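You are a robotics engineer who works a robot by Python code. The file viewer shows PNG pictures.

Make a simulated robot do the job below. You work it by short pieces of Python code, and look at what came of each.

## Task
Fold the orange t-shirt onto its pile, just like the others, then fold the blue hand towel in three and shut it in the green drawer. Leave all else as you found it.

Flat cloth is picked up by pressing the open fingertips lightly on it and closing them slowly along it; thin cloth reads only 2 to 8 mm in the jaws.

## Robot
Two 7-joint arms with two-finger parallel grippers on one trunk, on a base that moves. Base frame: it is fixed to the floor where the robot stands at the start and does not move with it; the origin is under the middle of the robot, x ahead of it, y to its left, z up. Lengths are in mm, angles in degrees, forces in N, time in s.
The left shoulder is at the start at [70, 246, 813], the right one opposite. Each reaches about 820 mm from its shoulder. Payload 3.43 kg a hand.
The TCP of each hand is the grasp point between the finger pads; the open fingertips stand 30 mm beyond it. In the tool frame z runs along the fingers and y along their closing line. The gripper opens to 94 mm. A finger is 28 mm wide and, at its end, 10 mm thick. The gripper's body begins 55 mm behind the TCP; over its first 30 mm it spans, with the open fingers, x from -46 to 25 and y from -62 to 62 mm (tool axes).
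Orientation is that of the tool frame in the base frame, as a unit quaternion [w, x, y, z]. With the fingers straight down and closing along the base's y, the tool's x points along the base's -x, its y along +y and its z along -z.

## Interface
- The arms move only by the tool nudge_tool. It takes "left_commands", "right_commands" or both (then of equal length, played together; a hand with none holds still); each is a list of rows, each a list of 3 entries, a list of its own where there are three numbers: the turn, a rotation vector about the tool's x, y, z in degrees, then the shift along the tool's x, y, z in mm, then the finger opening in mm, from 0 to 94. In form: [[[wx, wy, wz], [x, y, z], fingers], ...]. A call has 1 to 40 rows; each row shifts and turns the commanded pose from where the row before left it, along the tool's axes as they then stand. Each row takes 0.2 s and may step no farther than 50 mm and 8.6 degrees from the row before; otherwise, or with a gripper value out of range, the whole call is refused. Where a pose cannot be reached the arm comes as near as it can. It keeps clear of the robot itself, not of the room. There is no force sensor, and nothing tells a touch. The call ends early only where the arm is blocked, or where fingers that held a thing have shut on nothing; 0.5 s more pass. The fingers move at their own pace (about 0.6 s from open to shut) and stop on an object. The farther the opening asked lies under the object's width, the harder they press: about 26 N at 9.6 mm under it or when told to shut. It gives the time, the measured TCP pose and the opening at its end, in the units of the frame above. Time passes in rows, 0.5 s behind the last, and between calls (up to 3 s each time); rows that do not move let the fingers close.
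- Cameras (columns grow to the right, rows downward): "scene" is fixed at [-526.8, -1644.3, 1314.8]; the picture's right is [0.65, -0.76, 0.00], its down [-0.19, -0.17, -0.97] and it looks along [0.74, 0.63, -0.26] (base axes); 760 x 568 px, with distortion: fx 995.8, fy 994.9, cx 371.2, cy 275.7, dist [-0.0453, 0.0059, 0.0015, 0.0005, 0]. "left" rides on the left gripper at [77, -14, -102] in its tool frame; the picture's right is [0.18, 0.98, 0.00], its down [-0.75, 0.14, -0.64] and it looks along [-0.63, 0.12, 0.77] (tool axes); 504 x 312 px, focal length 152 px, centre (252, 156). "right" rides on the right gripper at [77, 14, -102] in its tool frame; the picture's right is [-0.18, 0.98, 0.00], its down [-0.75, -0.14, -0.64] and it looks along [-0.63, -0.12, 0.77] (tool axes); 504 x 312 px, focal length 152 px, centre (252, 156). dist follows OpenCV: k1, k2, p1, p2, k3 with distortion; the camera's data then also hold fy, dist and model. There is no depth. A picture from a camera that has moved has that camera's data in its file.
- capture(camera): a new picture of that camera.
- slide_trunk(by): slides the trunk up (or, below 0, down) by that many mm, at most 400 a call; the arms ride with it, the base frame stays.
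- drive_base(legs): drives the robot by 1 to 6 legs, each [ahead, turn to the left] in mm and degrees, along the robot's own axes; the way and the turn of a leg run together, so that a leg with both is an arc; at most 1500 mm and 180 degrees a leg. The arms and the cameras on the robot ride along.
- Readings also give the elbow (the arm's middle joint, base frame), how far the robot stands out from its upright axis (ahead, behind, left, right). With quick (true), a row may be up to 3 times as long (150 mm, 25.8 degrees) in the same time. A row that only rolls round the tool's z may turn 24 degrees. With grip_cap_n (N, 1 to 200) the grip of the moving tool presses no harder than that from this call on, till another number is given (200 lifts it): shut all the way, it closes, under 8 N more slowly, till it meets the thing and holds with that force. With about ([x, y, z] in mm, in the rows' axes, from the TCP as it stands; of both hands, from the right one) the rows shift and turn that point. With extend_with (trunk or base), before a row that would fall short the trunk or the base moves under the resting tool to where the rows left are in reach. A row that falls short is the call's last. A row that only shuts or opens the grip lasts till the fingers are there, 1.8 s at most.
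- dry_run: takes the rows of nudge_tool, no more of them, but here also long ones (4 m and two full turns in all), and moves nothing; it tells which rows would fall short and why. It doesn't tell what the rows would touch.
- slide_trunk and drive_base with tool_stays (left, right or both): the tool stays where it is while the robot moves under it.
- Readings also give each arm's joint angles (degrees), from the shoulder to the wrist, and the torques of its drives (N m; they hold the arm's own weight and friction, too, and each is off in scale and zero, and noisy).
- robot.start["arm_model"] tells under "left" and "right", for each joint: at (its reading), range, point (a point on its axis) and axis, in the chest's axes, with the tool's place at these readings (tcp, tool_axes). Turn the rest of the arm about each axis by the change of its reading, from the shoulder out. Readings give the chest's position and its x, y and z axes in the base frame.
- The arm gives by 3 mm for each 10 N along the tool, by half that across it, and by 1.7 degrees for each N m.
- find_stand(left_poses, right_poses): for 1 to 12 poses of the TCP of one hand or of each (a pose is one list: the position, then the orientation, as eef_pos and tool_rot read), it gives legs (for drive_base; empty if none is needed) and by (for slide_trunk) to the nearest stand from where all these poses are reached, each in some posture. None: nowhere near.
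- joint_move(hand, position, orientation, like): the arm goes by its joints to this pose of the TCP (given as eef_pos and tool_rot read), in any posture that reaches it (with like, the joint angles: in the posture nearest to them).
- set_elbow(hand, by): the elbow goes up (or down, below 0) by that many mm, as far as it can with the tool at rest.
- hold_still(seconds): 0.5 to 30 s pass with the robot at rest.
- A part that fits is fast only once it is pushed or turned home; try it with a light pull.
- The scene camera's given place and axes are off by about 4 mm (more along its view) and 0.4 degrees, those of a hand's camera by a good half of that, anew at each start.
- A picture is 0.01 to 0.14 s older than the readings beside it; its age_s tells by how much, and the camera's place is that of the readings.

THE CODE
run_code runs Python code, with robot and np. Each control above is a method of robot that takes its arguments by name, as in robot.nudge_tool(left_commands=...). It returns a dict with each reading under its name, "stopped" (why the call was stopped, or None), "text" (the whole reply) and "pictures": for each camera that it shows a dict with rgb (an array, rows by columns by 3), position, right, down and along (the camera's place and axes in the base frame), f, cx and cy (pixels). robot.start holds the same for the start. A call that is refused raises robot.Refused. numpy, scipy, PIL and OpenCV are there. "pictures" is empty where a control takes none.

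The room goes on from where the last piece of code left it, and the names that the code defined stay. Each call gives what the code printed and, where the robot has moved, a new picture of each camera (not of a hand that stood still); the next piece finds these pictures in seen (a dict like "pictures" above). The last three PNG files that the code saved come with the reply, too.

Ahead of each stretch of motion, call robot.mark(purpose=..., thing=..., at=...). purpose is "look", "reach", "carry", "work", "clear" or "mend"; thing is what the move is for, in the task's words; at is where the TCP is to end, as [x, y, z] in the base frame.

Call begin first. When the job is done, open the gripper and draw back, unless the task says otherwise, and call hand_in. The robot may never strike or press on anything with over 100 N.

Request:
begin()

```text
The code runs in /workdir/runs/start0.
clock: 0.0
left_eef_pos: [522.1, 241.9, 1007.4]
left_tool_rot: [0.001, 0.0, 1.0, 0.0]
left_grip_width: 94.0
left_joint angles: [156.4, 2.4, 5.9, 48.7, 47.6, -137.9, 55.5]
left_joint torques: [13.77, -1.19, -0.3, -6.77, 0.08, 0.25, 0.18]
left_elbow: [213.0, 255.0, 1066.0]
right_eef_pos: [393.9, -157.7, 1001.6]
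right_tool_rot: [0.0, 0.0, 1.0, 0.0]
right_grip_width: 94.0
right_joint angles: [156.0, 32.2, 66.8, 83.4, 21.1, -146.2, 108.8]
right_joint torques: [9.38, -1.8, 4.63, -5.76, 0.02, 0.03, 0.03]
right_elbow: [186.0, -377.0, 1045.0]
trunk travel left (down, up): [-393.0, 447.0]
robot x, y, heading: [4.6, -0.7, 0.2]
stands out: [580.0, 270.0, 310.0, 460.0]
chest position: [0.1, 0.0, 812.8]
chest axes: [[1.0, 0.0, -0.0001], [0.0, 1.0, 0.0], [0.0001, 0.0, 1.0]]
at 0 s; pictures: scene, right, left
```

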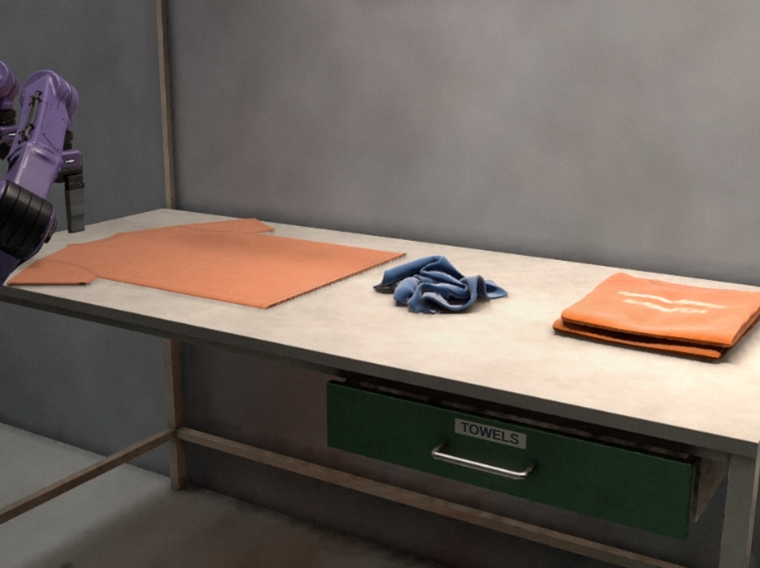

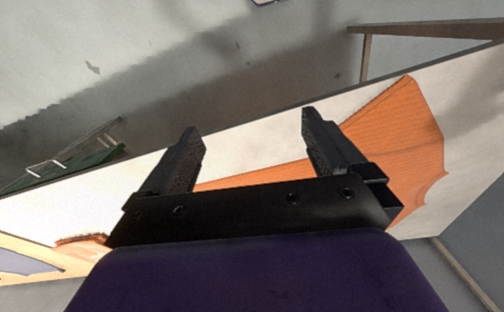

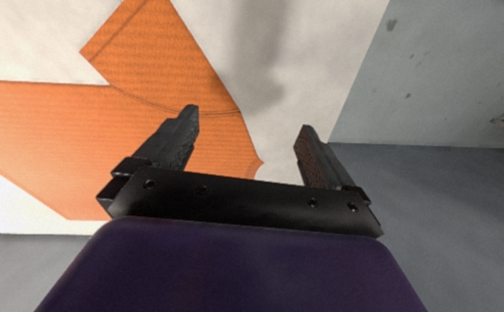

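```python
import numpy as np, cv2, json
from PIL import Image
print(robot.start.keys())
for k,v in robot.start.items():
    if k not in ('pictures','text'): print(k, v)
for c,p in robot.start['pictures'].items():
    print(c, {k:(v if k!='rgb' else v.shape) for k,v in p.items()})
def up(im, s, name, box=None):
    if box: im=im[box[1]:box[3], box[0]:box[2]]
    Image.fromarray(cv2.resize(np.ascontiguousarray(im),None,fx=s,fy=s,interpolation=cv2.INTER_CUBIC)).save(name)
P=robot.start['pictures']
up(P['scene']['rgb'],4,'a.png',(0,180,420,330))
up(P['scene']['rgb'],5,'b.png',(520,240,760,390))
up(P['scene']['rgb'],8,'c.png',(360,235,520,330))
```

```text
dict_keys(['stopped', 'text', 'clock', 'left_eef_pos', 'left_tool_rot', 'left_grip_width', 'left_joint angles', 'left_joint torques', 'left_elbow', 'right_eef_pos', 'right_tool_rot', 'right_grip_width', 'right_joint angles', 'right_joint torques', 'right_elbow', 'trunk travel left (down, up)', 'robot x, y, heading', 'stands out', 'chest position', 'chest axes', 'pictures', 'arm_model'])
stopped None
clock 0.0
left_eef_pos [522.1, 241.9, 1007.4]
left_tool_rot [0.001, 0.0, 1.0, 0.0]
left_grip_width 94.0
left_joint angles [156.4, 2.4, 5.9, 48.7, 47.6, -137.9, 55.5]
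left_joint torques [13.77, -1.19, -0.3, -6.77, 0.08, 0.25, 0.18]
left_elbow [213.0, 255.0, 1066.0]
right_eef_pos [393.9, -157.7, 1001.6]
right_tool_rot [0.0, 0.0, 1.0, 0.0]
right_grip_width 94.0
right_joint angles [156.0, 32.2, 66.8, 83.4, 21.1, -146.2, 108.8]
right_joint torques [9.38, -1.8, 4.63, -5.76, 0.02, 0.03, 0.03]
right_elbow [186.0, -377.0, 1045.0]
trunk travel left (down, up) [-393.0, 447.0]
robot x, y, heading [4.6, -0.7, 0.2]
stands out [580.0, 270.0, 310.0, 460.0]
chest position [0.1, 0.0, 812.8]
chest axes [[1.0, 0.0, -0.0001], [0.0, 1.0, 0.0], [0.0001, 0.0, 1.0]]
arm_model {'left': {'at': [156.4, 2.43, 5.93, 48.7, 47.62, -137.95, 55.45], 'range': [[-66.0, 170.0], [-23.0, 147.0], [-147.0, 147.0], [2.0, 144.0], [-164.0, 164.0], [-164.0, 164.0], [-172.0, 172.0]], 'point': [[69.9, 177.1, 0.1], [69.9, 246.3, 0.1], [104.6, 250.0, 79.6], [212.8, 255.5, 253.5], [305.5, 253.2, 314.6], [521.6, 241.9, 384.7], [521.7, 241.9, 329.7]], 'axis': [[0.0, -1.0, 0.0], [-0.9164, 0.0, 0.4003], [-0.3999, -0.0424, -0.9156], [0.0778, 0.9938, -0.08], [-0.95, 0.0496, -0.3083], [-0.714, -0.4913, 0.4988], [-0.0018, -0.0002, 1.0]], 'slides': [False, False, False, False, False, False, False], 'tcp': [521.9, 241.9, 194.7], 'tool_axes': [[-1.0, -0.0002, -0.0018], [-0.0002, 1.0, 0.0002], [0.0018, 0.0002, -1.0]]}, 'right': {'at': [155.96, 32.18, 66.77, 83.43, 21.1, -146.16, 108.79], 'range': [[-66.0, 170.0], [-23.0, 147.0], [-147.0, 147.0], [2.0, 144.0], [-164.0, 164.0], [-164.0, 164.0], [-172.0, 172.0]], 'point': [[69.9, -177.1, 0.1], [69.9, -246.3, 0.1], [99.8, -292.5, 67.2], [186.3, -377.4, 232.4], [258.3, -319.6, 294.1], [393.7, -157.7, 378.9], [393.7, -157.7, 323.9]], 'axis': [[0.0, -1.0, 0.0], [0.9133, 0.0, -0.4073], [0.3447, -0.5326, 0.773], [-0.7537, 0.3338, 0.5661], [0.5953, 0.7117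, 0.373], [0.8199, 0.279, -0.4999], [0.0001, 0.0004, -1.0]], 'slides': [False, False, False, False, False, False, False], 'tcp': [393.7, -157.6, 188.9], 'tool_axes': [[-1.0, 0.0003, -0.0001], [0.0003, 1.0, 0.0004], [0.0001, 0.0004, -1.0]]}}
scene {'position': array([ -526.8, -1644.3,  1314.8]), 'right': array([ 0.647 , -0.7625,  0.    ]), 'down': array([-0.1945, -0.1651, -0.9669]), 'along': array([ 0.7373,  0.6256, -0.2551]), 'f': 995.8, 'cx': 371.2, 'cy': 275.7, 'fy': 994.9, 'dist': array([-0.0453,  0.0059,  0.0015,  0.0005,  0.    ]), 'model': 'radial', 'age_s': 0.047, 'rgb': (568, 760, 3)}
right {'position': array([ 316.7, -143.3, 1104.6]), 'right': array([1.836e-01, 9.830e-01, 5.000e-04]), 'down': array([ 0.753 , -0.141 ,  0.6428]), 'along': array([ 0.6319, -0.1176, -0.7661]), 'f': 151.9, 'cx': 252.0, 'cy': 156.0, 'age_s': 0.036, 'rgb': (312, 504, 3)}
left {'position': array([ 444.8,  227. , 1109.4]), 'right': array([-1.852e-01,  9.827e-01, -4.000e-04]), 'down': array([0.7518, 0.142 , 0.6439]), 'along': array([ 0.6329,  0.119 , -0.7651]), 'f': 151.9, 'cx': 252.0, 'cy': 156.0, 'age_s': 0.046, 'rgb': (312, 504, 3)}
at 0 s; pictures: a.png, b.png, c.png
```

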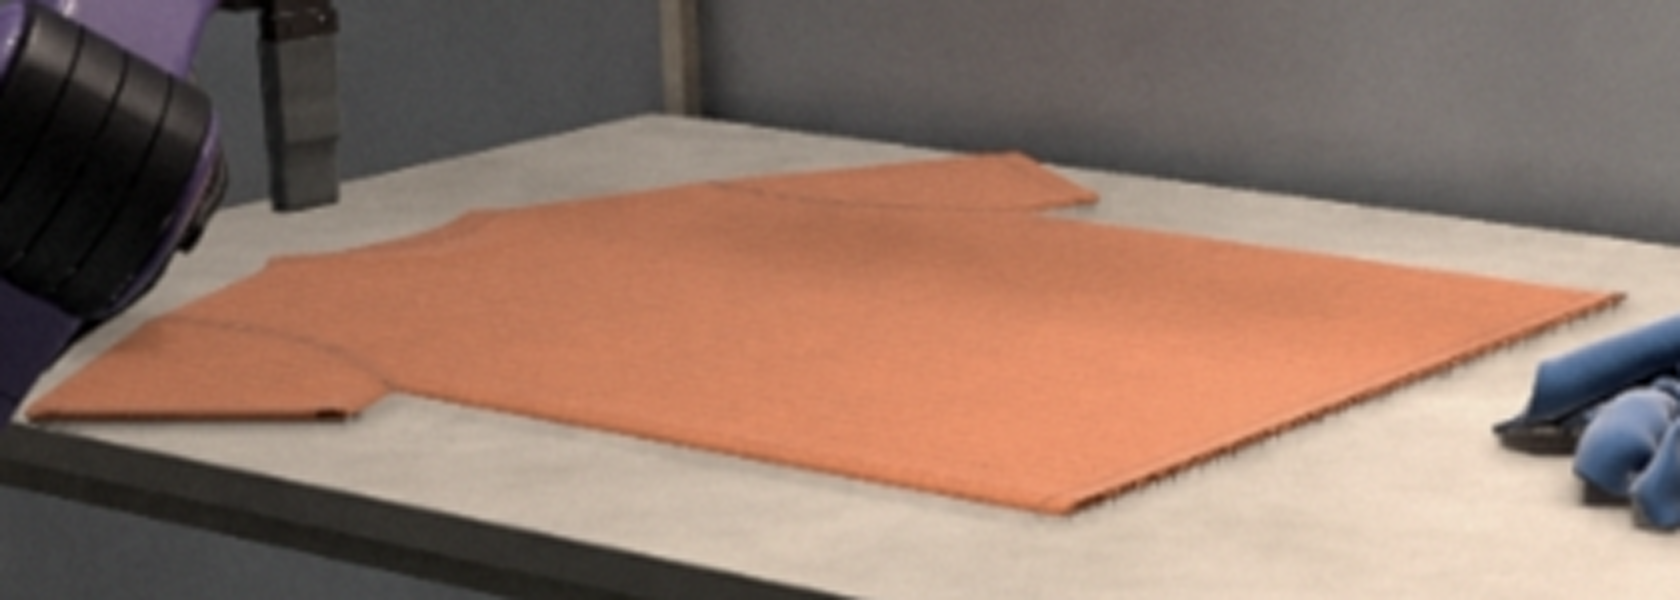

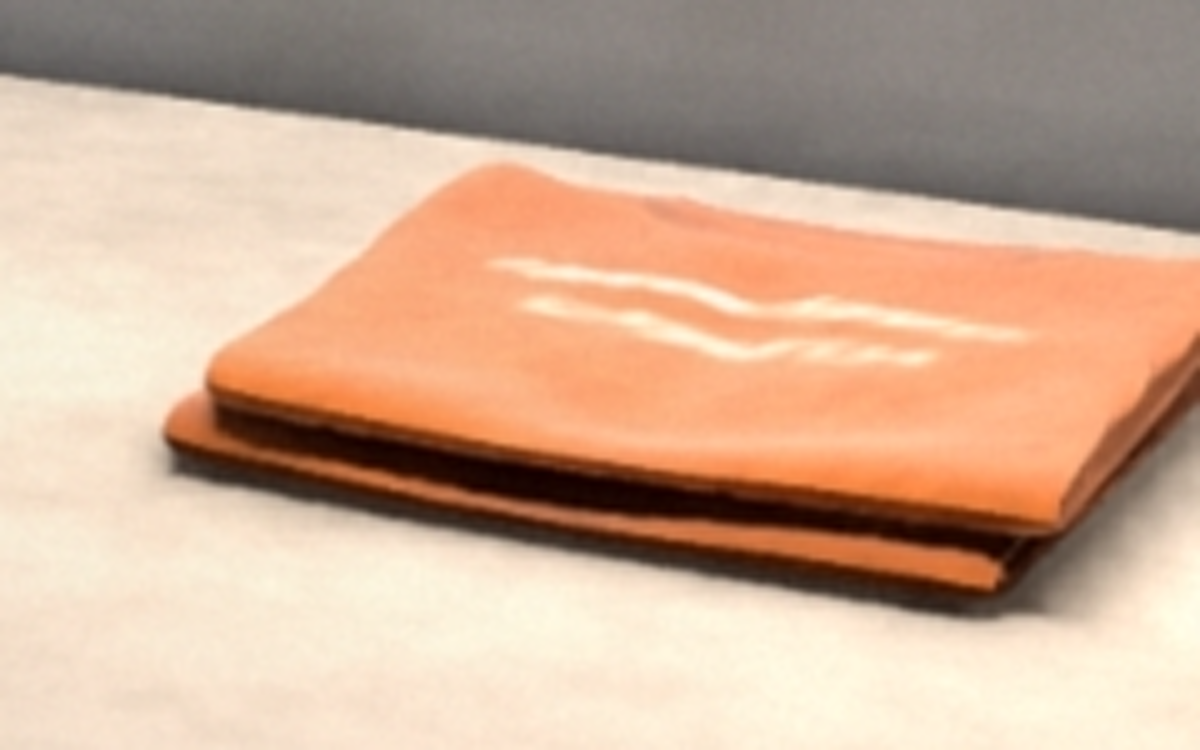

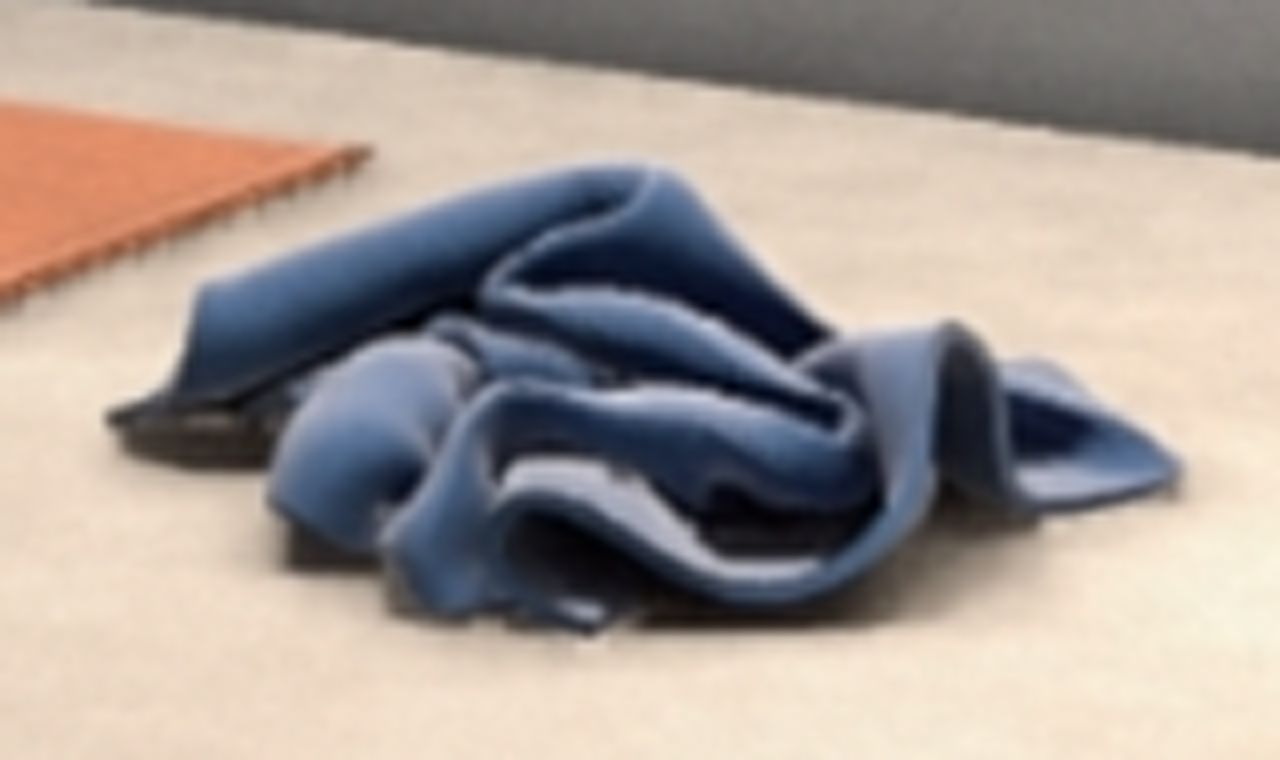

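```python
up(P['left']['rgb'],3,'a.png')
up(P['right']['rgb'],3,'b.png')
up(P['scene']['rgb'],2,'c.png')
print(robot.start['text'])
```

```text
clock: 0.0
left_eef_pos: [522.1, 241.9, 1007.4]
left_tool_rot: [0.001, 0.0, 1.0, 0.0]
left_grip_width: 94.0
left_joint angles: [156.4, 2.4, 5.9, 48.7, 47.6, -137.9, 55.5]
left_joint torques: [13.77, -1.19, -0.3, -6.77, 0.08, 0.25, 0.18]
left_elbow: [213.0, 255.0, 1066.0]
right_eef_pos: [393.9, -157.7, 1001.6]
right_tool_rot: [0.0, 0.0, 1.0, 0.0]
right_grip_width: 94.0
right_joint angles: [156.0, 32.2, 66.8, 83.4, 21.1, -146.2, 108.8]
right_joint torques: [9.38, -1.8, 4.63, -5.76, 0.02, 0.03, 0.03]
right_elbow: [186.0, -377.0, 1045.0]
trunk travel left (down, up): [-393.0, 447.0]
robot x, y, heading: [4.6, -0.7, 0.2]
stands out: [580.0, 270.0, 310.0, 460.0]
chest position: [0.1, 0.0, 812.8]
chest axes: [[1.0, 0.0, -0.0001], [0.0, 1.0, 0.0], [0.0001, 0.0, 1.0]]
at 0 s; pictures: a.png, b.png, c.png
```

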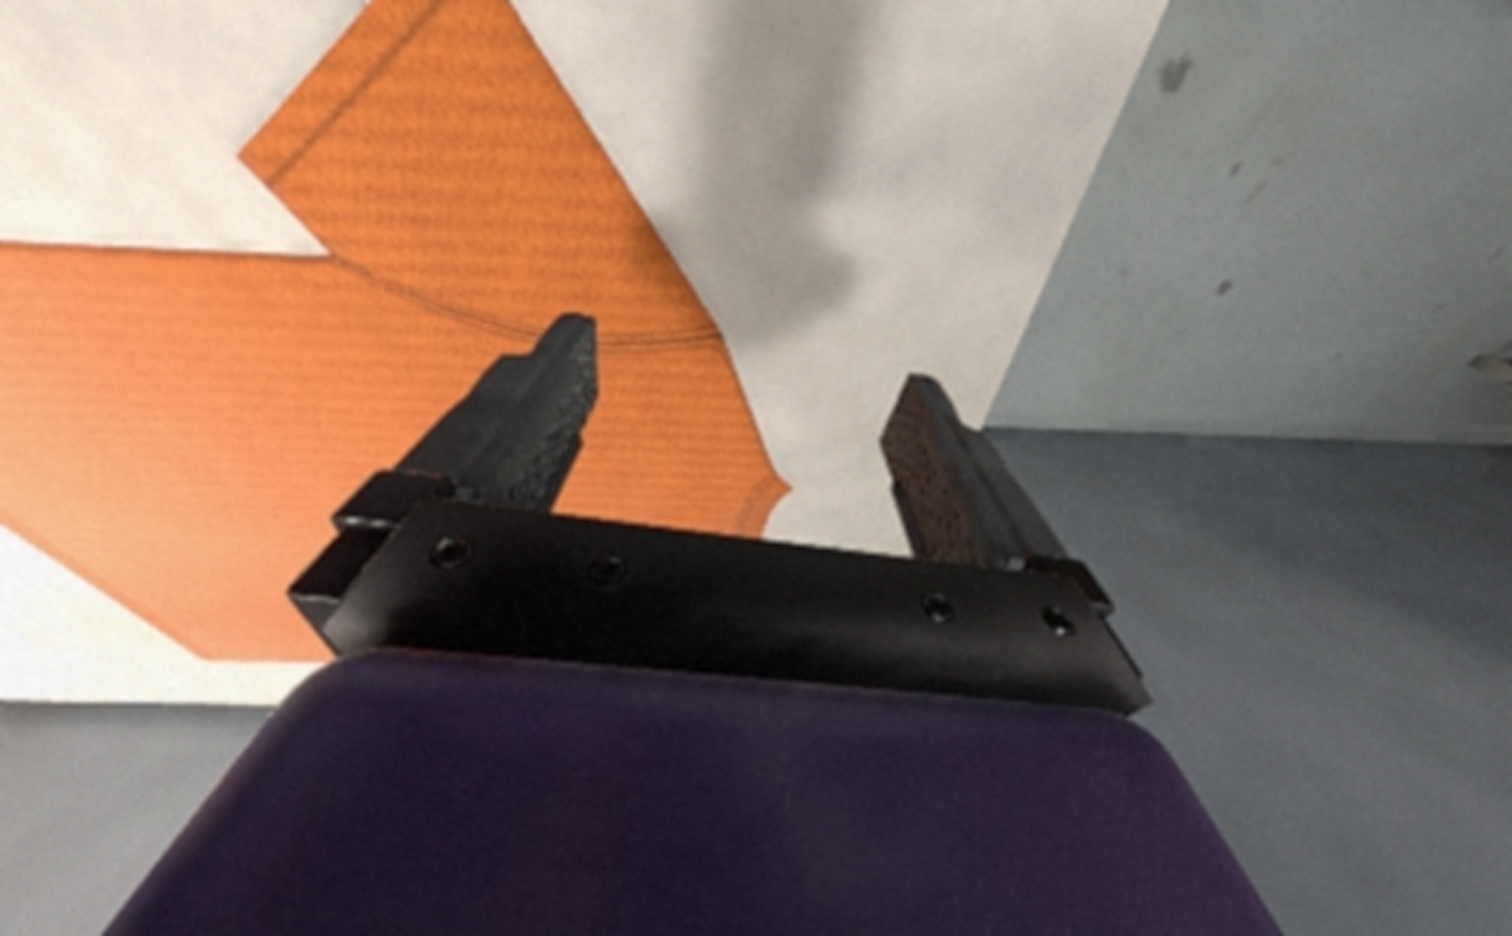

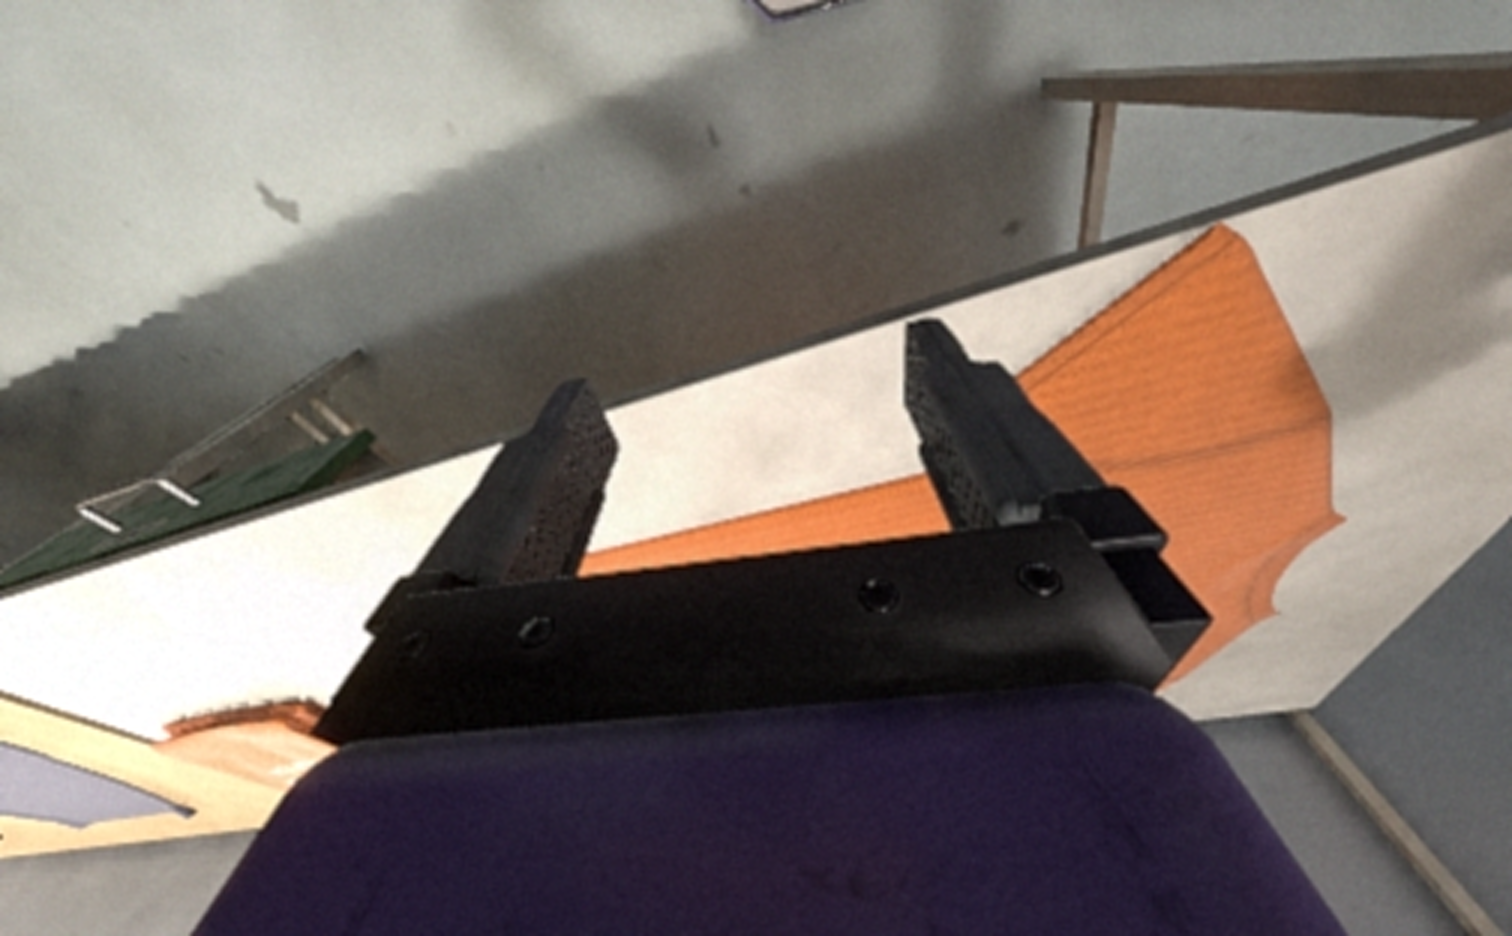

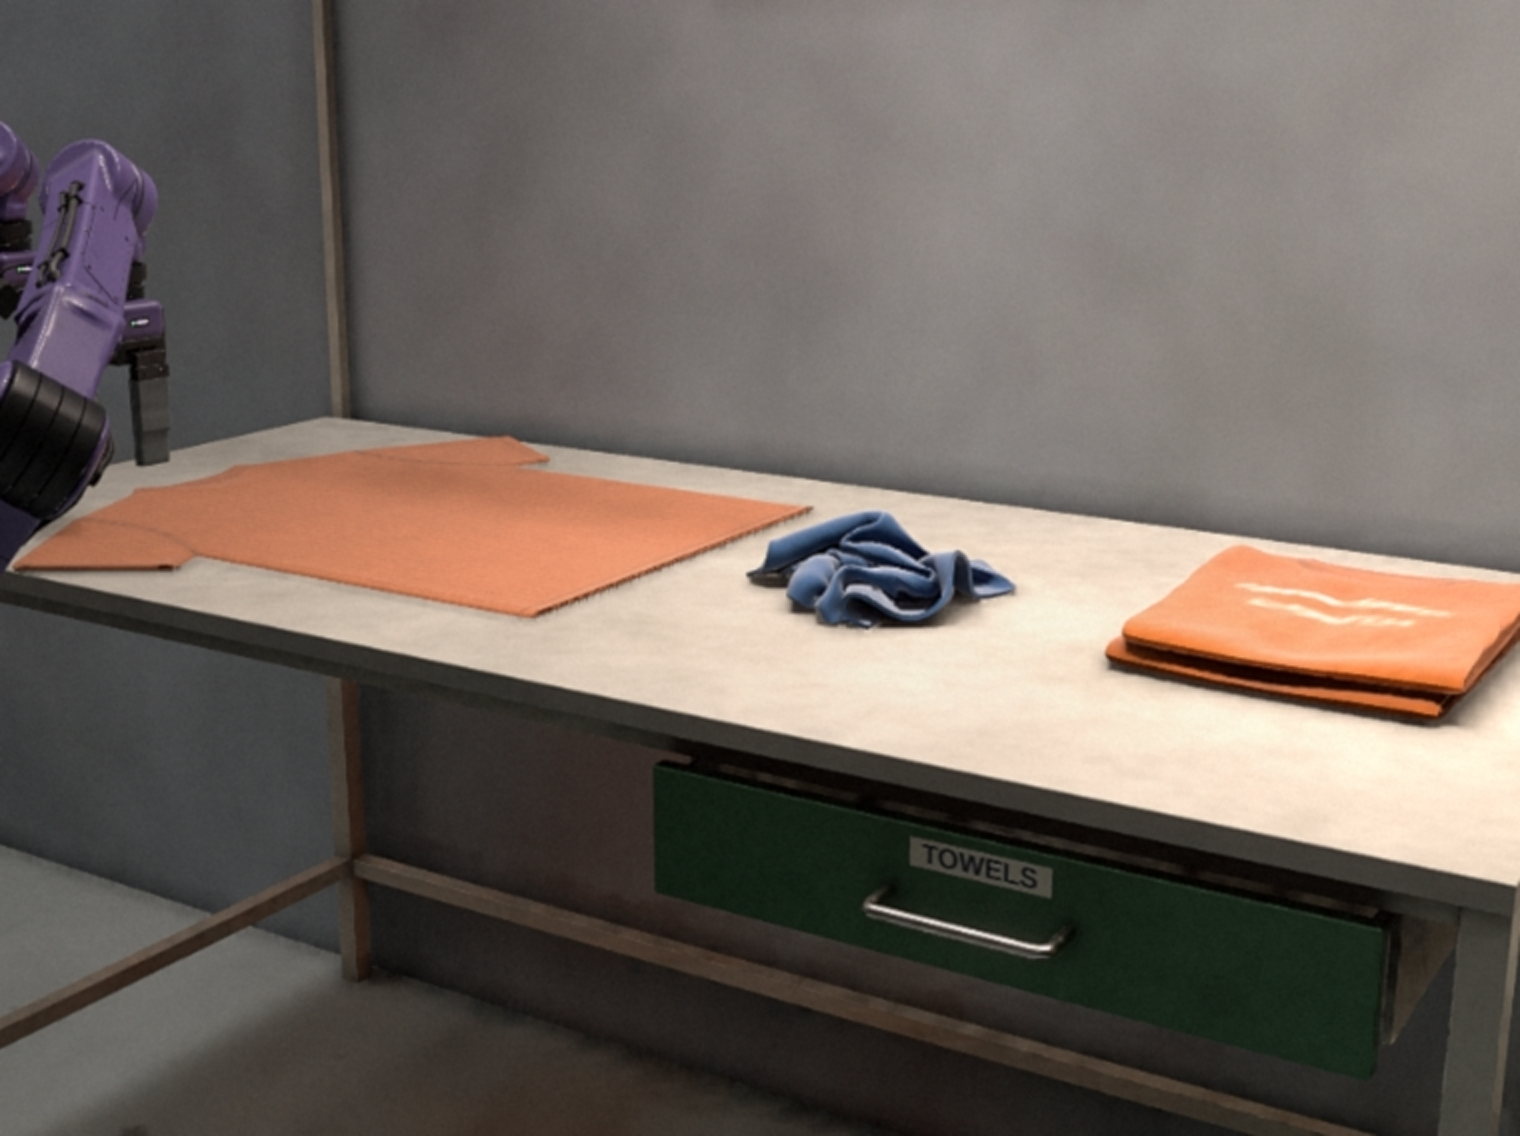

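```python
def ray(p,uv):
    u,v=uv
    if 'dist' in p and p['dist'] is not None:
        K=np.array([[p['f'],0,p['cx']],[0,p.get('fy',p['f']),p['cy']],[0,0,1.]])
        x,y=cv2.undistortPoints(np.array([[[u,v]]],float),K,np.array(p['dist'],float))[0,0]
    else:
        x=(u-p['cx'])/p['f']; y=(v-p['cy'])/p['f']
    d=x*np.array(p['right'])+y*np.array(p['down'])+np.array(p['along'])
    return np.array(p['position'],float), d/np.linalg.norm(d)
def proj(p,X):
    X=np.asarray(X,float); sh=X.shape[:-1]; X=X.reshape(-1,3)-np.array(p['position'])
    x=X@p['right']; y=X@p['down']; z=X@p['along']
    z=np.where(z<1e-3,np.nan,z)
    x=x/z;y=y/z
    if 'dist' in p and p['dist'] is not None:
        k1,k2,p1,p2,k3=p['dist']; r2=x*x+y*y; k=1+k1*r2+k2*r2**2+k3*r2**3
        x,y=x*k+2*p1*x*y+p2*(r2+2*x*x), y*k+p1*(r2+2*y*y)+2*p2*x*y
    return np.stack([p['cx']+p['f']*x,p['cy']+p.get('fy',p['f'])*y],-1).reshape(sh+(2,))
def tri(*obs):
    A=np.zeros((3,3));b=np.zeros(3);R=[]
    for p,uv in obs:
        o,d=ray(p,uv);M=np.eye(3)-np.outer(d,d);A+=M;b+=M@o;R.append((o,M))
    X=np.linalg.solve(A,b)
    return X.round(1),[round(float(np.linalg.norm(M@(X-o))),1) for o,M in R]
def onz(p,uv,z):
    o,d=ray(p,uv);return (o+d*(z-o[2])/d[2]).round(1)
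S,L,Rr=P['scene'],P['left'],P['right']
s4=lambda x,y:((x+.5)/4-.5,(y+.5)/4-.5+180)
h3=lambda x,y:((x+.5)/3-.5,(y+.5)/3-.5)
print('cuff low',tri((S,s4(358,413)),(L,h3(238,156))))
print('armpit',tri((S,s4(392,387)),(L,h3(330,255))))
print('cuff top',tri((S,s4(25,412)),(Rr,h3(1222,222))))
print('neck near',tri((S,s4(270,259)),(L,h3(792,488)),(Rr,h3(1346,519))))
print('neck near',tri((L,h3(792,488)),(Rr,h3(1346,519))))
print('neck far',tri((S,s4(468,212)),(Rr,h3(1279,613))))
print('shoulder',tri((S,s4(155,319)),(L,h3(720,330)),(Rr,h3(1331,416))))
print('shoulder',tri((L,h3(720,330)),(Rr,h3(1331,416))))
print('hem far',tri((S,s4(1624,295)),(L,h3(205,659))))
print('table corner',tri((S,s4(655,114)),(Rr,h3(1312,708))))
```

```text
cuff low (array([524.9, -40.7, 815.3]), [0.3, 0.3])
armpit (array([567.5, -10.3, 815.9]), [2.0, 2.0])
cuff top (array([429.3, 108.3, 809.9]), [4.7, 4.7])
neck near (array([702.8, 310.4, 815.8]), [8.0, 3.7, 10.0])
neck near (array([689.2, 302.2, 832.3]), [0.3, 0.3])
neck far (array([887.9, 370.8, 800.9]), [5.9, 5.9])
shoulder (array([575.2, 228.4, 817. ]), [8.6, 3.9, 10.4])
shoulder (array([566.9, 225.4, 831.9]), [1.2, 1.2])
hem far (array([1113.1, -352.1,  819.9]), [5.8, 5.8])
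table corner (array([1167.8,  544.6,  803.3]), [9.3, 9.3])
at 0 s; pictures: none, as the robot has not moved
```

```python
def ortho(p,z,xr,yr,res=1.5,grid=100,name=None,marks=()):
    xs=np.arange(xr[1],xr[0],-res); ys=np.arange(yr[1],yr[0],-res)
    X=np.stack(list(np.meshgrid(xs,ys,indexing='ij'))+[np.full((len(xs),len(ys)),float(z))],-1)
    uv=proj(p,X); uv=np.nan_to_num(uv,nan=-1e4).astype(np.float32)
    im=cv2.remap(np.ascontiguousarray(p['rgb']),uv[...,0],uv[...,1],cv2.INTER_CUBIC)
    if grid:
        ov=im.copy()
        for x in range(int(np.ceil(xr[0]/grid)*grid),int(xr[1])+1,grid):
            r=int(round((xr[1]-x)/res)); cv2.line(ov,(0,r),(im.shape[1],r),(0,255,255),1)
        for y in range(int(np.ceil(yr[0]/grid)*grid),int(yr[1])+1,grid):
            c=int(round((yr[1]-y)/res)); cv2.line(ov,(c,0),(c,im.shape[0]),(0,255,255),1)
        im=cv2.addWeighted(im,.7,ov,.3,0)
        for x in range(int(np.ceil(xr[0]/grid)*grid),int(xr[1])+1,grid):
            r=int(round((xr[1]-x)/res)); cv2.putText(im,str(x),(2,r-2),0,.45,(255,0,255),1)
        for y in range(int(np.ceil(yr[0]/grid)*grid),int(yr[1])+1,grid):
            c=int(round((yr[1]-y)/res)); cv2.putText(im,str(y),(c+2,12),0,.45,(255,0,255),1)
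    for m in marks:
        cv2.circle(im,(int(round((yr[1]-m[1])/res)),int(round((xr[1]-m[0])/res))),4,(0,255,0),1)
    if name: Image.fromarray(im).save(name)
    return im
ortho(S,814,(250,1400),(-1500,700),name='a.png')
ortho(L,814,(250,1400),(-1500,700),name='b.png')
ortho(Rr,814,(250,1400),(-1500,700),name='c.png');
```

```text
at 0 s; pictures: a.png, b.png, c.png
```

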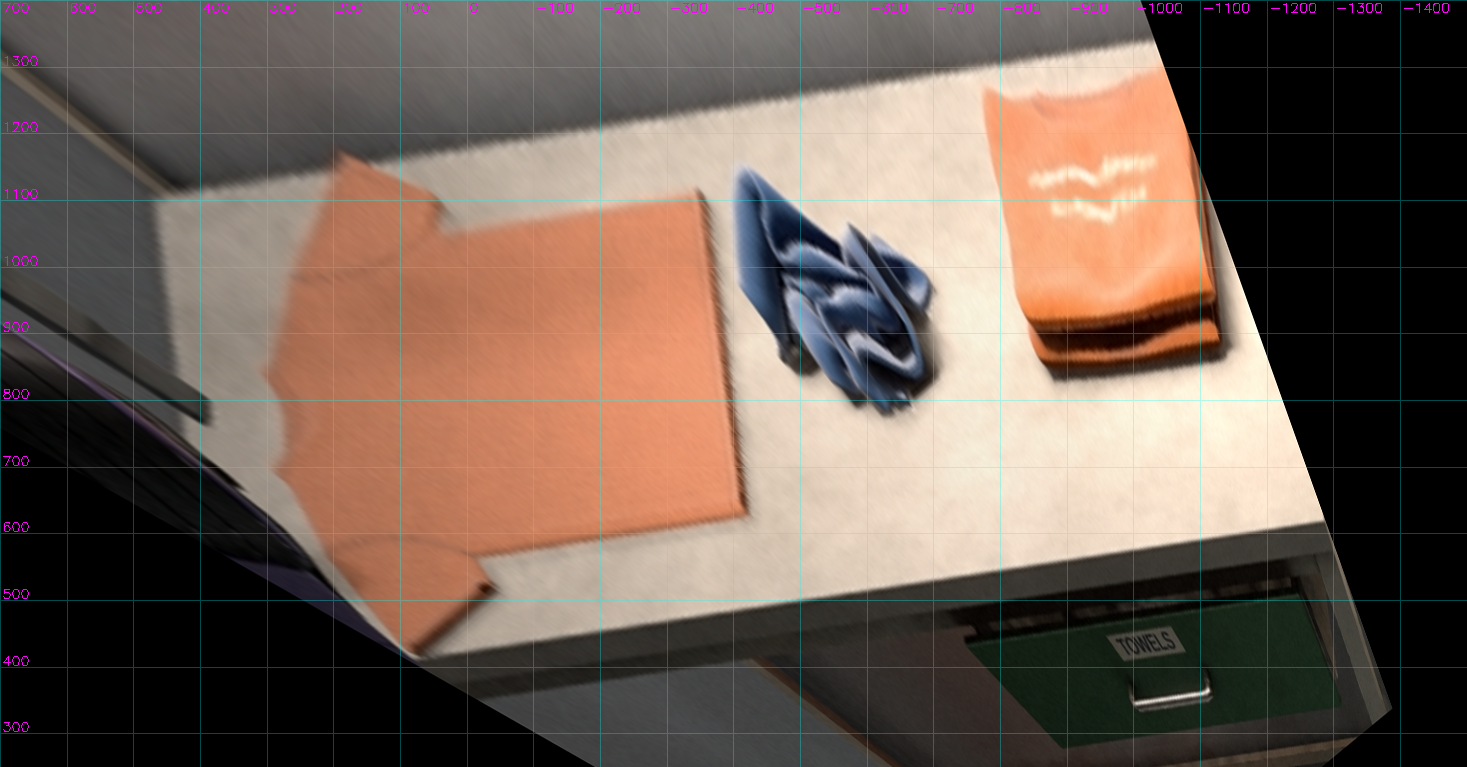

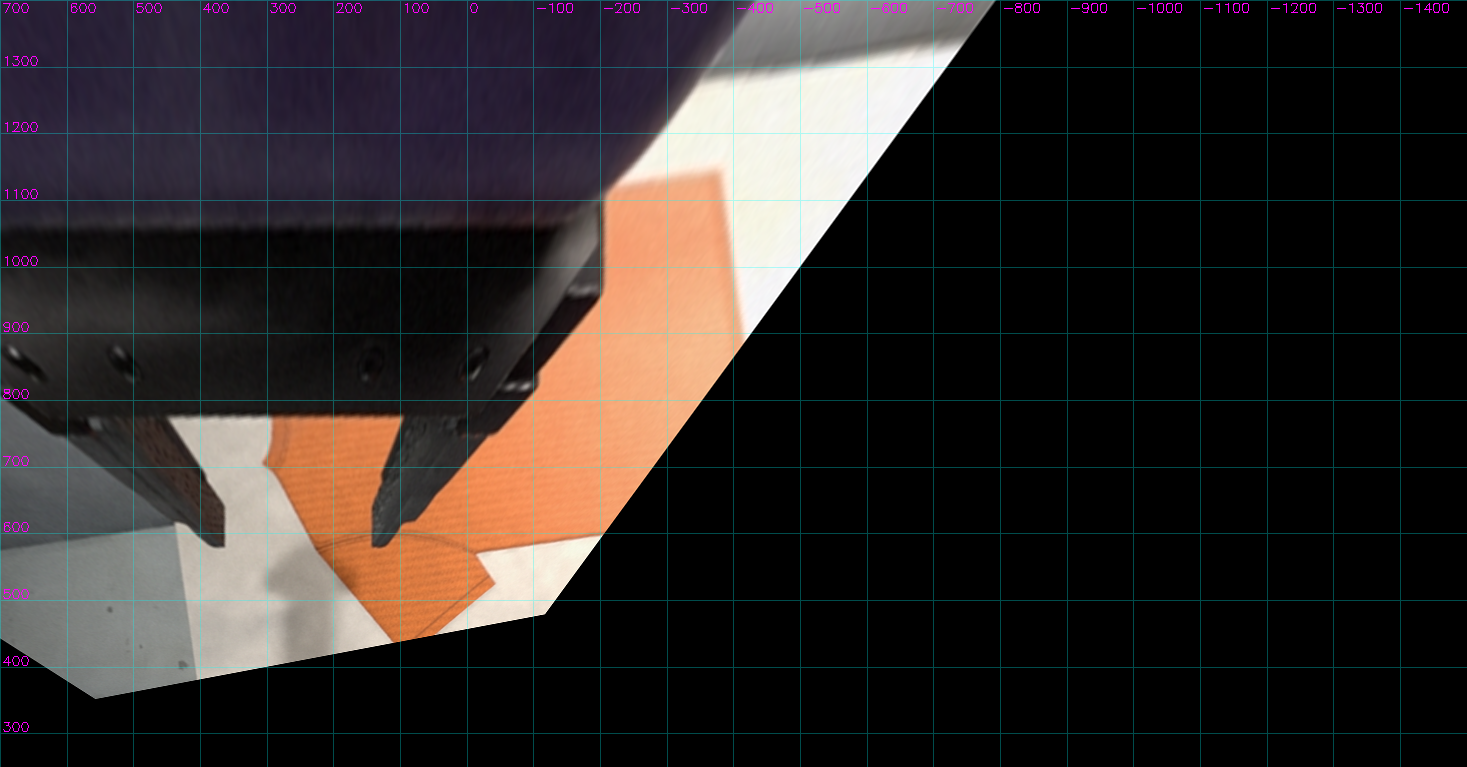

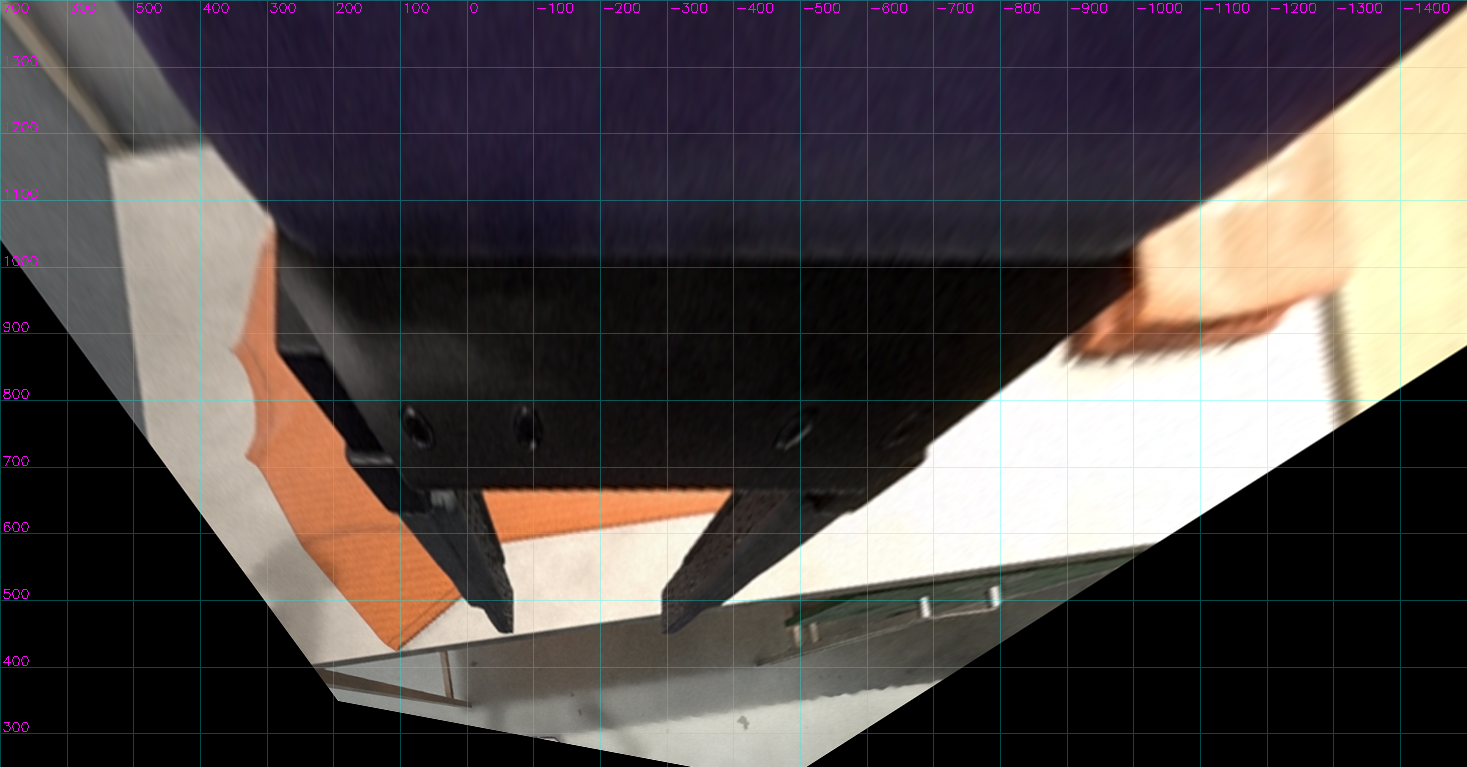

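```python
from scipy.spatial.transform import Rotation as Rot
from scipy.optimize import least_squares
from scipy.ndimage import map_coordinates, gaussian_filter
def edgepts(p,a,b,n=12,w=2.5):
    im=gaussian_filter(p['rgb'].astype(float),(0.6,0.6,0))
    a=np.array(a,float);b=np.array(b,float);t=(b-a)/np.linalg.norm(b-a);nn=np.array([-t[1],t[0]])
    out=[]
    ss=np.arange(-w,w+.01,.1)
    for f in np.linspace(0.08,.92,n):
        c=a+(b-a)*f
        prof=0
        for k in (-1,0,1):
            q=c[None]+ss[:,None]*nn+k*t
            pr=np.stack([map_coordinates(im[...,ch],[q[:,1],q[:,0]],order=3,mode='nearest') for ch in range(3)],-1)
            prof=prof+pr
        g=np.linalg.norm(np.gradient(prof,axis=0),axis=1)
        i=g.argmax(); out.append(c+ss[i]*nn)
    return np.array(out)
s2=lambda x,y:((x+.5)/2-.5,(y+.5)/2-.5)
lines={
 'front':(0,[('S',s2(20,574),s2(1500,884)),('R',h3(620,409),h3(900,320)),('R',h3(10,596),h3(490,447)),('R',h3(960,301),h3(1500,132))]),
 'back':(0,[('S',s2(560,443),s2(1500,572)),('L',h3(10,701),h3(270,704)),('R',h3(1200,719),h3(1300,709))]),
 'leftend':(0,[('S',s2(180,451),s2(320,419)),('L',h3(1165,5),h3(987,420)),('R',h3(1500,526),h3(1320,701))]),
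 'nearside':(3,[('S',s4(420,394),s4(1040,511)),('L',h3(5,242),h3(320,255)),('R',h3(600,551),h3(915,475))]),
 'farside':(4,[('S',s4(1070,220),s4(1600,293)),('L',h3(215,659),h3(325,661))]),
 'hem':(3,[('S',s4(1090,508),s4(1600,307)),('L',h3(5,526),h3(195,653))]),
 'sleevetop':(3,[('S',s4(35,402),s4(145,324)),('L',h3(515,5),h3(715,322)),('R',h3(1250,248),h3(1328,408))]),
 'shoulder':(3,[('S',s4(165,315),s4(255,272)),('L',h3(724,342),h3(772,465)),('R',h3(1331,425),h3(1334,505))]),
 'cuff':(2,[('S',s4(40,420),s4(345,420)),('L',h3(243,151),h3(365,5)),('R',h3(1025,373),h3(1215,227))]),
}
cams={'S':S,'L':L,'R':Rr}
obs=[]
for k,(dz,ls) in lines.items():
    for c,a,b in ls: obs.append((k,c,edgepts(cams[c],a,b)))
def adj(p,x):
    q=dict(p);Rm=Rot.from_rotvec(np.radians(x[:3])).as_matrix()
    for k in('right','down','along'): q[k]=Rm@np.array(p[k])
    q['position']=np.array(p['position'])+x[3:6]
    return q
keys=list(lines)
def fit(off):
    x0=[0]*18+[825]
    for k in keys:
        o=[o for o in obs if o[0]==k][0]; A=onz(cams[o[1]],o[2][0],825);B=onz(cams[o[1]],o[2][-1],825)
        th=np.arctan2(*(B-A)[[1,0]])+np.pi/2; x0+=[th,np.cos(th)*A[0]+np.sin(th)*A[1]]
    D=[np.array([ray(cams[c],q+off)[1] for q in pts]) for k,c,pts in obs]
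    def res(x):
        r=[]
        for (k,c,pts),d in zip(obs,D):
            i='SLR'.index(c);xx=x[6*i:6*i+6]
            d=d@Rot.from_rotvec(np.radians(xx[:3])).as_matrix().T;o=cams[c]['position']+xx[3:]
            j=keys.index(k);th,rho=x[19+2*j:21+2*j]
            A=np.array([np.cos(th)*rho,np.sin(th)*rho,x[18]+lines[k][0]]);t=np.array([-np.sin(th),np.cos(th),0])
            n=np.cross(A-o,t);n/=np.linalg.norm(n)
            r+=list(d@n*cams[c]['f']/(1.6 if c=='S' else 0.8))
        r+=list(x[:3]/.3)+list(x[3:6]/4)+list(x[6:9]/.2)+list(x[9:12]/2)+list(x[12:15]/.2)+list(x[15:18]/2)
        a=lambda k:x[19+2*keys.index(k)]
        r+=[np.sin(a('front')-a('back'))/.0005,np.cos(a('front')-a('leftend'))/.0005]
        return np.array(r)
    s=least_squares(res,x0,loss='soft_l1');C=np.linalg.inv(s.jac.T@s.jac)
    print(off,'cost',s.cost,'z',s.x[18],np.sqrt(C[18,18]));print(s.x[:18].reshape(3,6).round(2))
    print({k:(round(np.degrees(s.x[19+2*j]),2),round(s.x[20+2*j],1)) for j,k in enumerate(keys)})
    return s.x
xa=fit(0.0);xb=fit(0.5)
```

```text
0.0 cost 8.44242045746748 z 823.5112166442143 2.511601767373045
[[ 0.28 -0.08  0.09 -0.4   1.03  5.39]
 [ 0.1   0.06  0.02 -0.2   0.41  0.14]
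 [-0.15  0.05 -0.01  0.3  -0.69 -1.07]]
{'front': (np.float64(8.24), np.float64(427.6)), 'back': (np.float64(8.24), np.float64(1185.6)), 'leftend': (np.float64(98.25), np.float64(341.2)), 'nearside': (np.float64(8.19), np.float64(558.6)), 'farside': (np.float64(8.06), np.float64(1050.9)), 'hem': (np.float64(96.53), np.float64(-477.4)), 'sleevetop': (np.float64(130.01), np.float64(-191.5)), 'shoulder': (np.float64(118.23), np.float64(-68.6)), 'cuff': (np.float64(40.02), np.float64(379.5))}
0.5 cost 8.810685262173257 z 824.1908455525058 2.562454529677564
[[ 0.28 -0.12  0.12 -0.49  1.02  6.31]
 [ 0.1   0.07  0.02 -0.03  0.26  0.22]
 [-0.14  0.08 -0.01  0.15 -0.52 -1.25]]
{'front': (np.float64(8.3), np.float64(428.0)), 'back': (np.float64(8.3), np.float64(1187.9)), 'leftend': (np.float64(98.31), np.float64(341.4)), 'nearside': (np.float64(8.27), np.float64(559.1)), 'farside': (np.float64(8.15), np.float64(1052.6)), 'hem': (np.float64(96.55), np.float64(-476.6)), 'sleevetop': (np.float64(130.04), np.float64(-191.5)), 'shoulder': (np.float64(118.29), np.float64(-68.7)), 'cuff': (np.float64(40.15), np.float64(379.7))}
at 0 s; pictures: none, as the robot has not moved
```

```python
xc=(xa+xb)/2
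TH=np.radians(8.27);U0=428.;ZT=824.
RT=Rot.from_euler('z',TH).as_matrix()
def W(t):  # table frame (u from front edge, v left, h above table) -> base
    t=np.asarray(t,float); return (t+[U0,0,ZT])@RT.T
def T(w):
    return np.asarray(w,float)@RT-[U0,0,ZT]
handcorr={}
for h,pp,xx in(('left',L,xc[6:12]),('right',Rr,xc[12:18])):
    B=np.array([pp['right'],pp['down'],pp['along']]); handcorr[h]=(B@xx[:3],B@xx[3:])
def cal(name,p):
    if name=='scene': q=adj(p,xc[:6])
    else:
        B=np.array([p['right'],p['down'],p['along']]); q=adj(p,np.r_[B.T@handcorr[name][0],B.T@handcorr[name][1]])
    q['cx']=p['cx']-.25;q['cy']=p['cy']-.25
    return q
def top(p,h,ur,vr,res=1.0,grid=100,name=None,marks=(),polys=()):
    us=np.arange(ur[1],ur[0],-res); vs=np.arange(vr[1],vr[0],-res)
    X=W(np.stack(list(np.meshgrid(us,vs,indexing='ij'))+[np.full((len(us),len(vs)),float(h))],-1))
    uv=np.nan_to_num(proj(p,X),nan=-1e4).clip(-1e4,1e4).astype(np.float32)
    im=cv2.remap(np.ascontiguousarray(p['rgb']),uv[...,0],uv[...,1],cv2.INTER_CUBIC)
    px=lambda m:(int(round((vr[1]-m[1])/res)),int(round((ur[1]-m[0])/res)))
    if grid:
        ov=im.copy()
        gu=range(int(np.ceil(ur[0]/grid)*grid),int(ur[1])+1,grid);gv=range(int(np.ceil(vr[0]/grid)*grid),int(vr[1])+1,grid)
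        for x in gu: cv2.line(ov,px((x,vr[0])),px((x,vr[1])),(0,255,255),1)
        for y in gv: cv2.line(ov,px((ur[0],y)),px((ur[1],y)),(0,255,255),1)
        im=cv2.addWeighted(im,.75,ov,.25,0)
        for x in gu: cv2.putText(im,str(x),(2,px((x,0))[1]-2),0,.45,(255,0,255),1)
        for y in gv: cv2.putText(im,str(y),(px((0,y))[0]+2,12),0,.45,(255,0,255),1)
    for m in marks: cv2.circle(im,px(m),4,(0,255,0),1)
    for pl in polys: cv2.polylines(im,[np.array([px(m) for m in pl],np.int32)],True,(0,200,0),1)
    if name: Image.fromarray(im).save(name)
    return im
def onh(p,uv,h): return T(onz(p,uv,ZT+h)).round(0)
Sc,Lc,Rc=cal('scene',S),cal('left',L),cal('right',Rr)
top(Sc,4,(-50,800),(-600,400),name='a.png',grid=50)
top(Sc,42,(150,750),(-1350,-750),res=.7,name='b.png',grid=50)
for n,pp,uv in [('cuffTop',Sc,s4(25,412)),('cuffTop',Rc,h3(1222,222)),('cuffLow',Sc,s4(358,413)),('cuffLow',Lc,h3(238,156)),('armpit',Lc,h3(330,255)),('shoulder',Lc,h3(720,330)),('neck',Lc,h3(792,488)),('neckfar',Rc,h3(1279,613)),('neckfar',Sc,s4(468,212)),('farshoulder',Sc,s4(708,181)),('farcuffTop',Sc,s4(1015,151)),('farcuffLow',Sc,s4(1098,198)),('fararmpit',Sc,s4(1040,215)),('hemfar',Sc,s4(1624,295)),('hemfar',Lc,h3(205,659)),('hemnear',Sc,s4(1064,508))]:
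    print(n,onh(pp,uv,4))
b5=lambda x,y:((x+.5)/5-.5+520,(y+.5)/5-.5+240)
for n,uv,h in [('pile bottom NL',b5(172,470),0),('pile bottom NR',b5(995,612),0),('low NL',b5(165,435),12),('low NR',b5(1003,585),12),('top NL',b5(208,380),35),('top NR',b5(1060,520),35),('top FL',b5(500,163),42)]: print(n,onh(Sc,uv,h))
print('robot',T([4.6,-.7,0]))
print('handle',[T(tri((Sc,a),(Rc,b))[0]).round() for a,b in[(s2(870,905),h3(160,481)),(s2(1047,951),h3(80,510)),(s2(886,888),h3(197,501)),(s2(1066,932),h3(118,529)),(s2(655,892),h3(372,437))]])
```

```text
cuffTop [ 7. 38.  4.]
cuffTop [-0. 32.  4.]
cuffLow [  91. -103.    4.]
cuffLow [  84. -102.    4.]
armpit [130. -82.   4.]
shoulder [166. 143.   4.]
neck [302. 202.   4.]
neckfar [454. 201.   4.]
neckfar [452. 197.   4.]
farshoulder [594. 137.   4.]
farcuffTop [768.  34.   4.]
farcuffLow [ 679. -101.    4.]
fararmpit [ 622. -102.    4.]
hemfar [ 623. -500.    4.]
hemfar [ 618. -499.    4.]
hemnear [ 141. -496.    4.]
pile bottom NL [ 273. -982.    0.]
pile bottom NR [  273. -1244.     0.]
low NL [ 272. -980.   12.]
low NR [  263. -1248.    12.]
top NL [ 265. -996.   35.]
top NR [  262. -1262.    35.]
top FL [ 560. -993.   42.]
robot [-423.54852095   -1.35437597 -824.        ]
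handle [array([ -31., -930., -102.]), array([  -32., -1067.,  -101.]), array([   4., -925., -103.]), array([    5., -1066.,  -102.]), array([  14., -716., -157.])]
at 0 s; pictures: a.png, b.png
```

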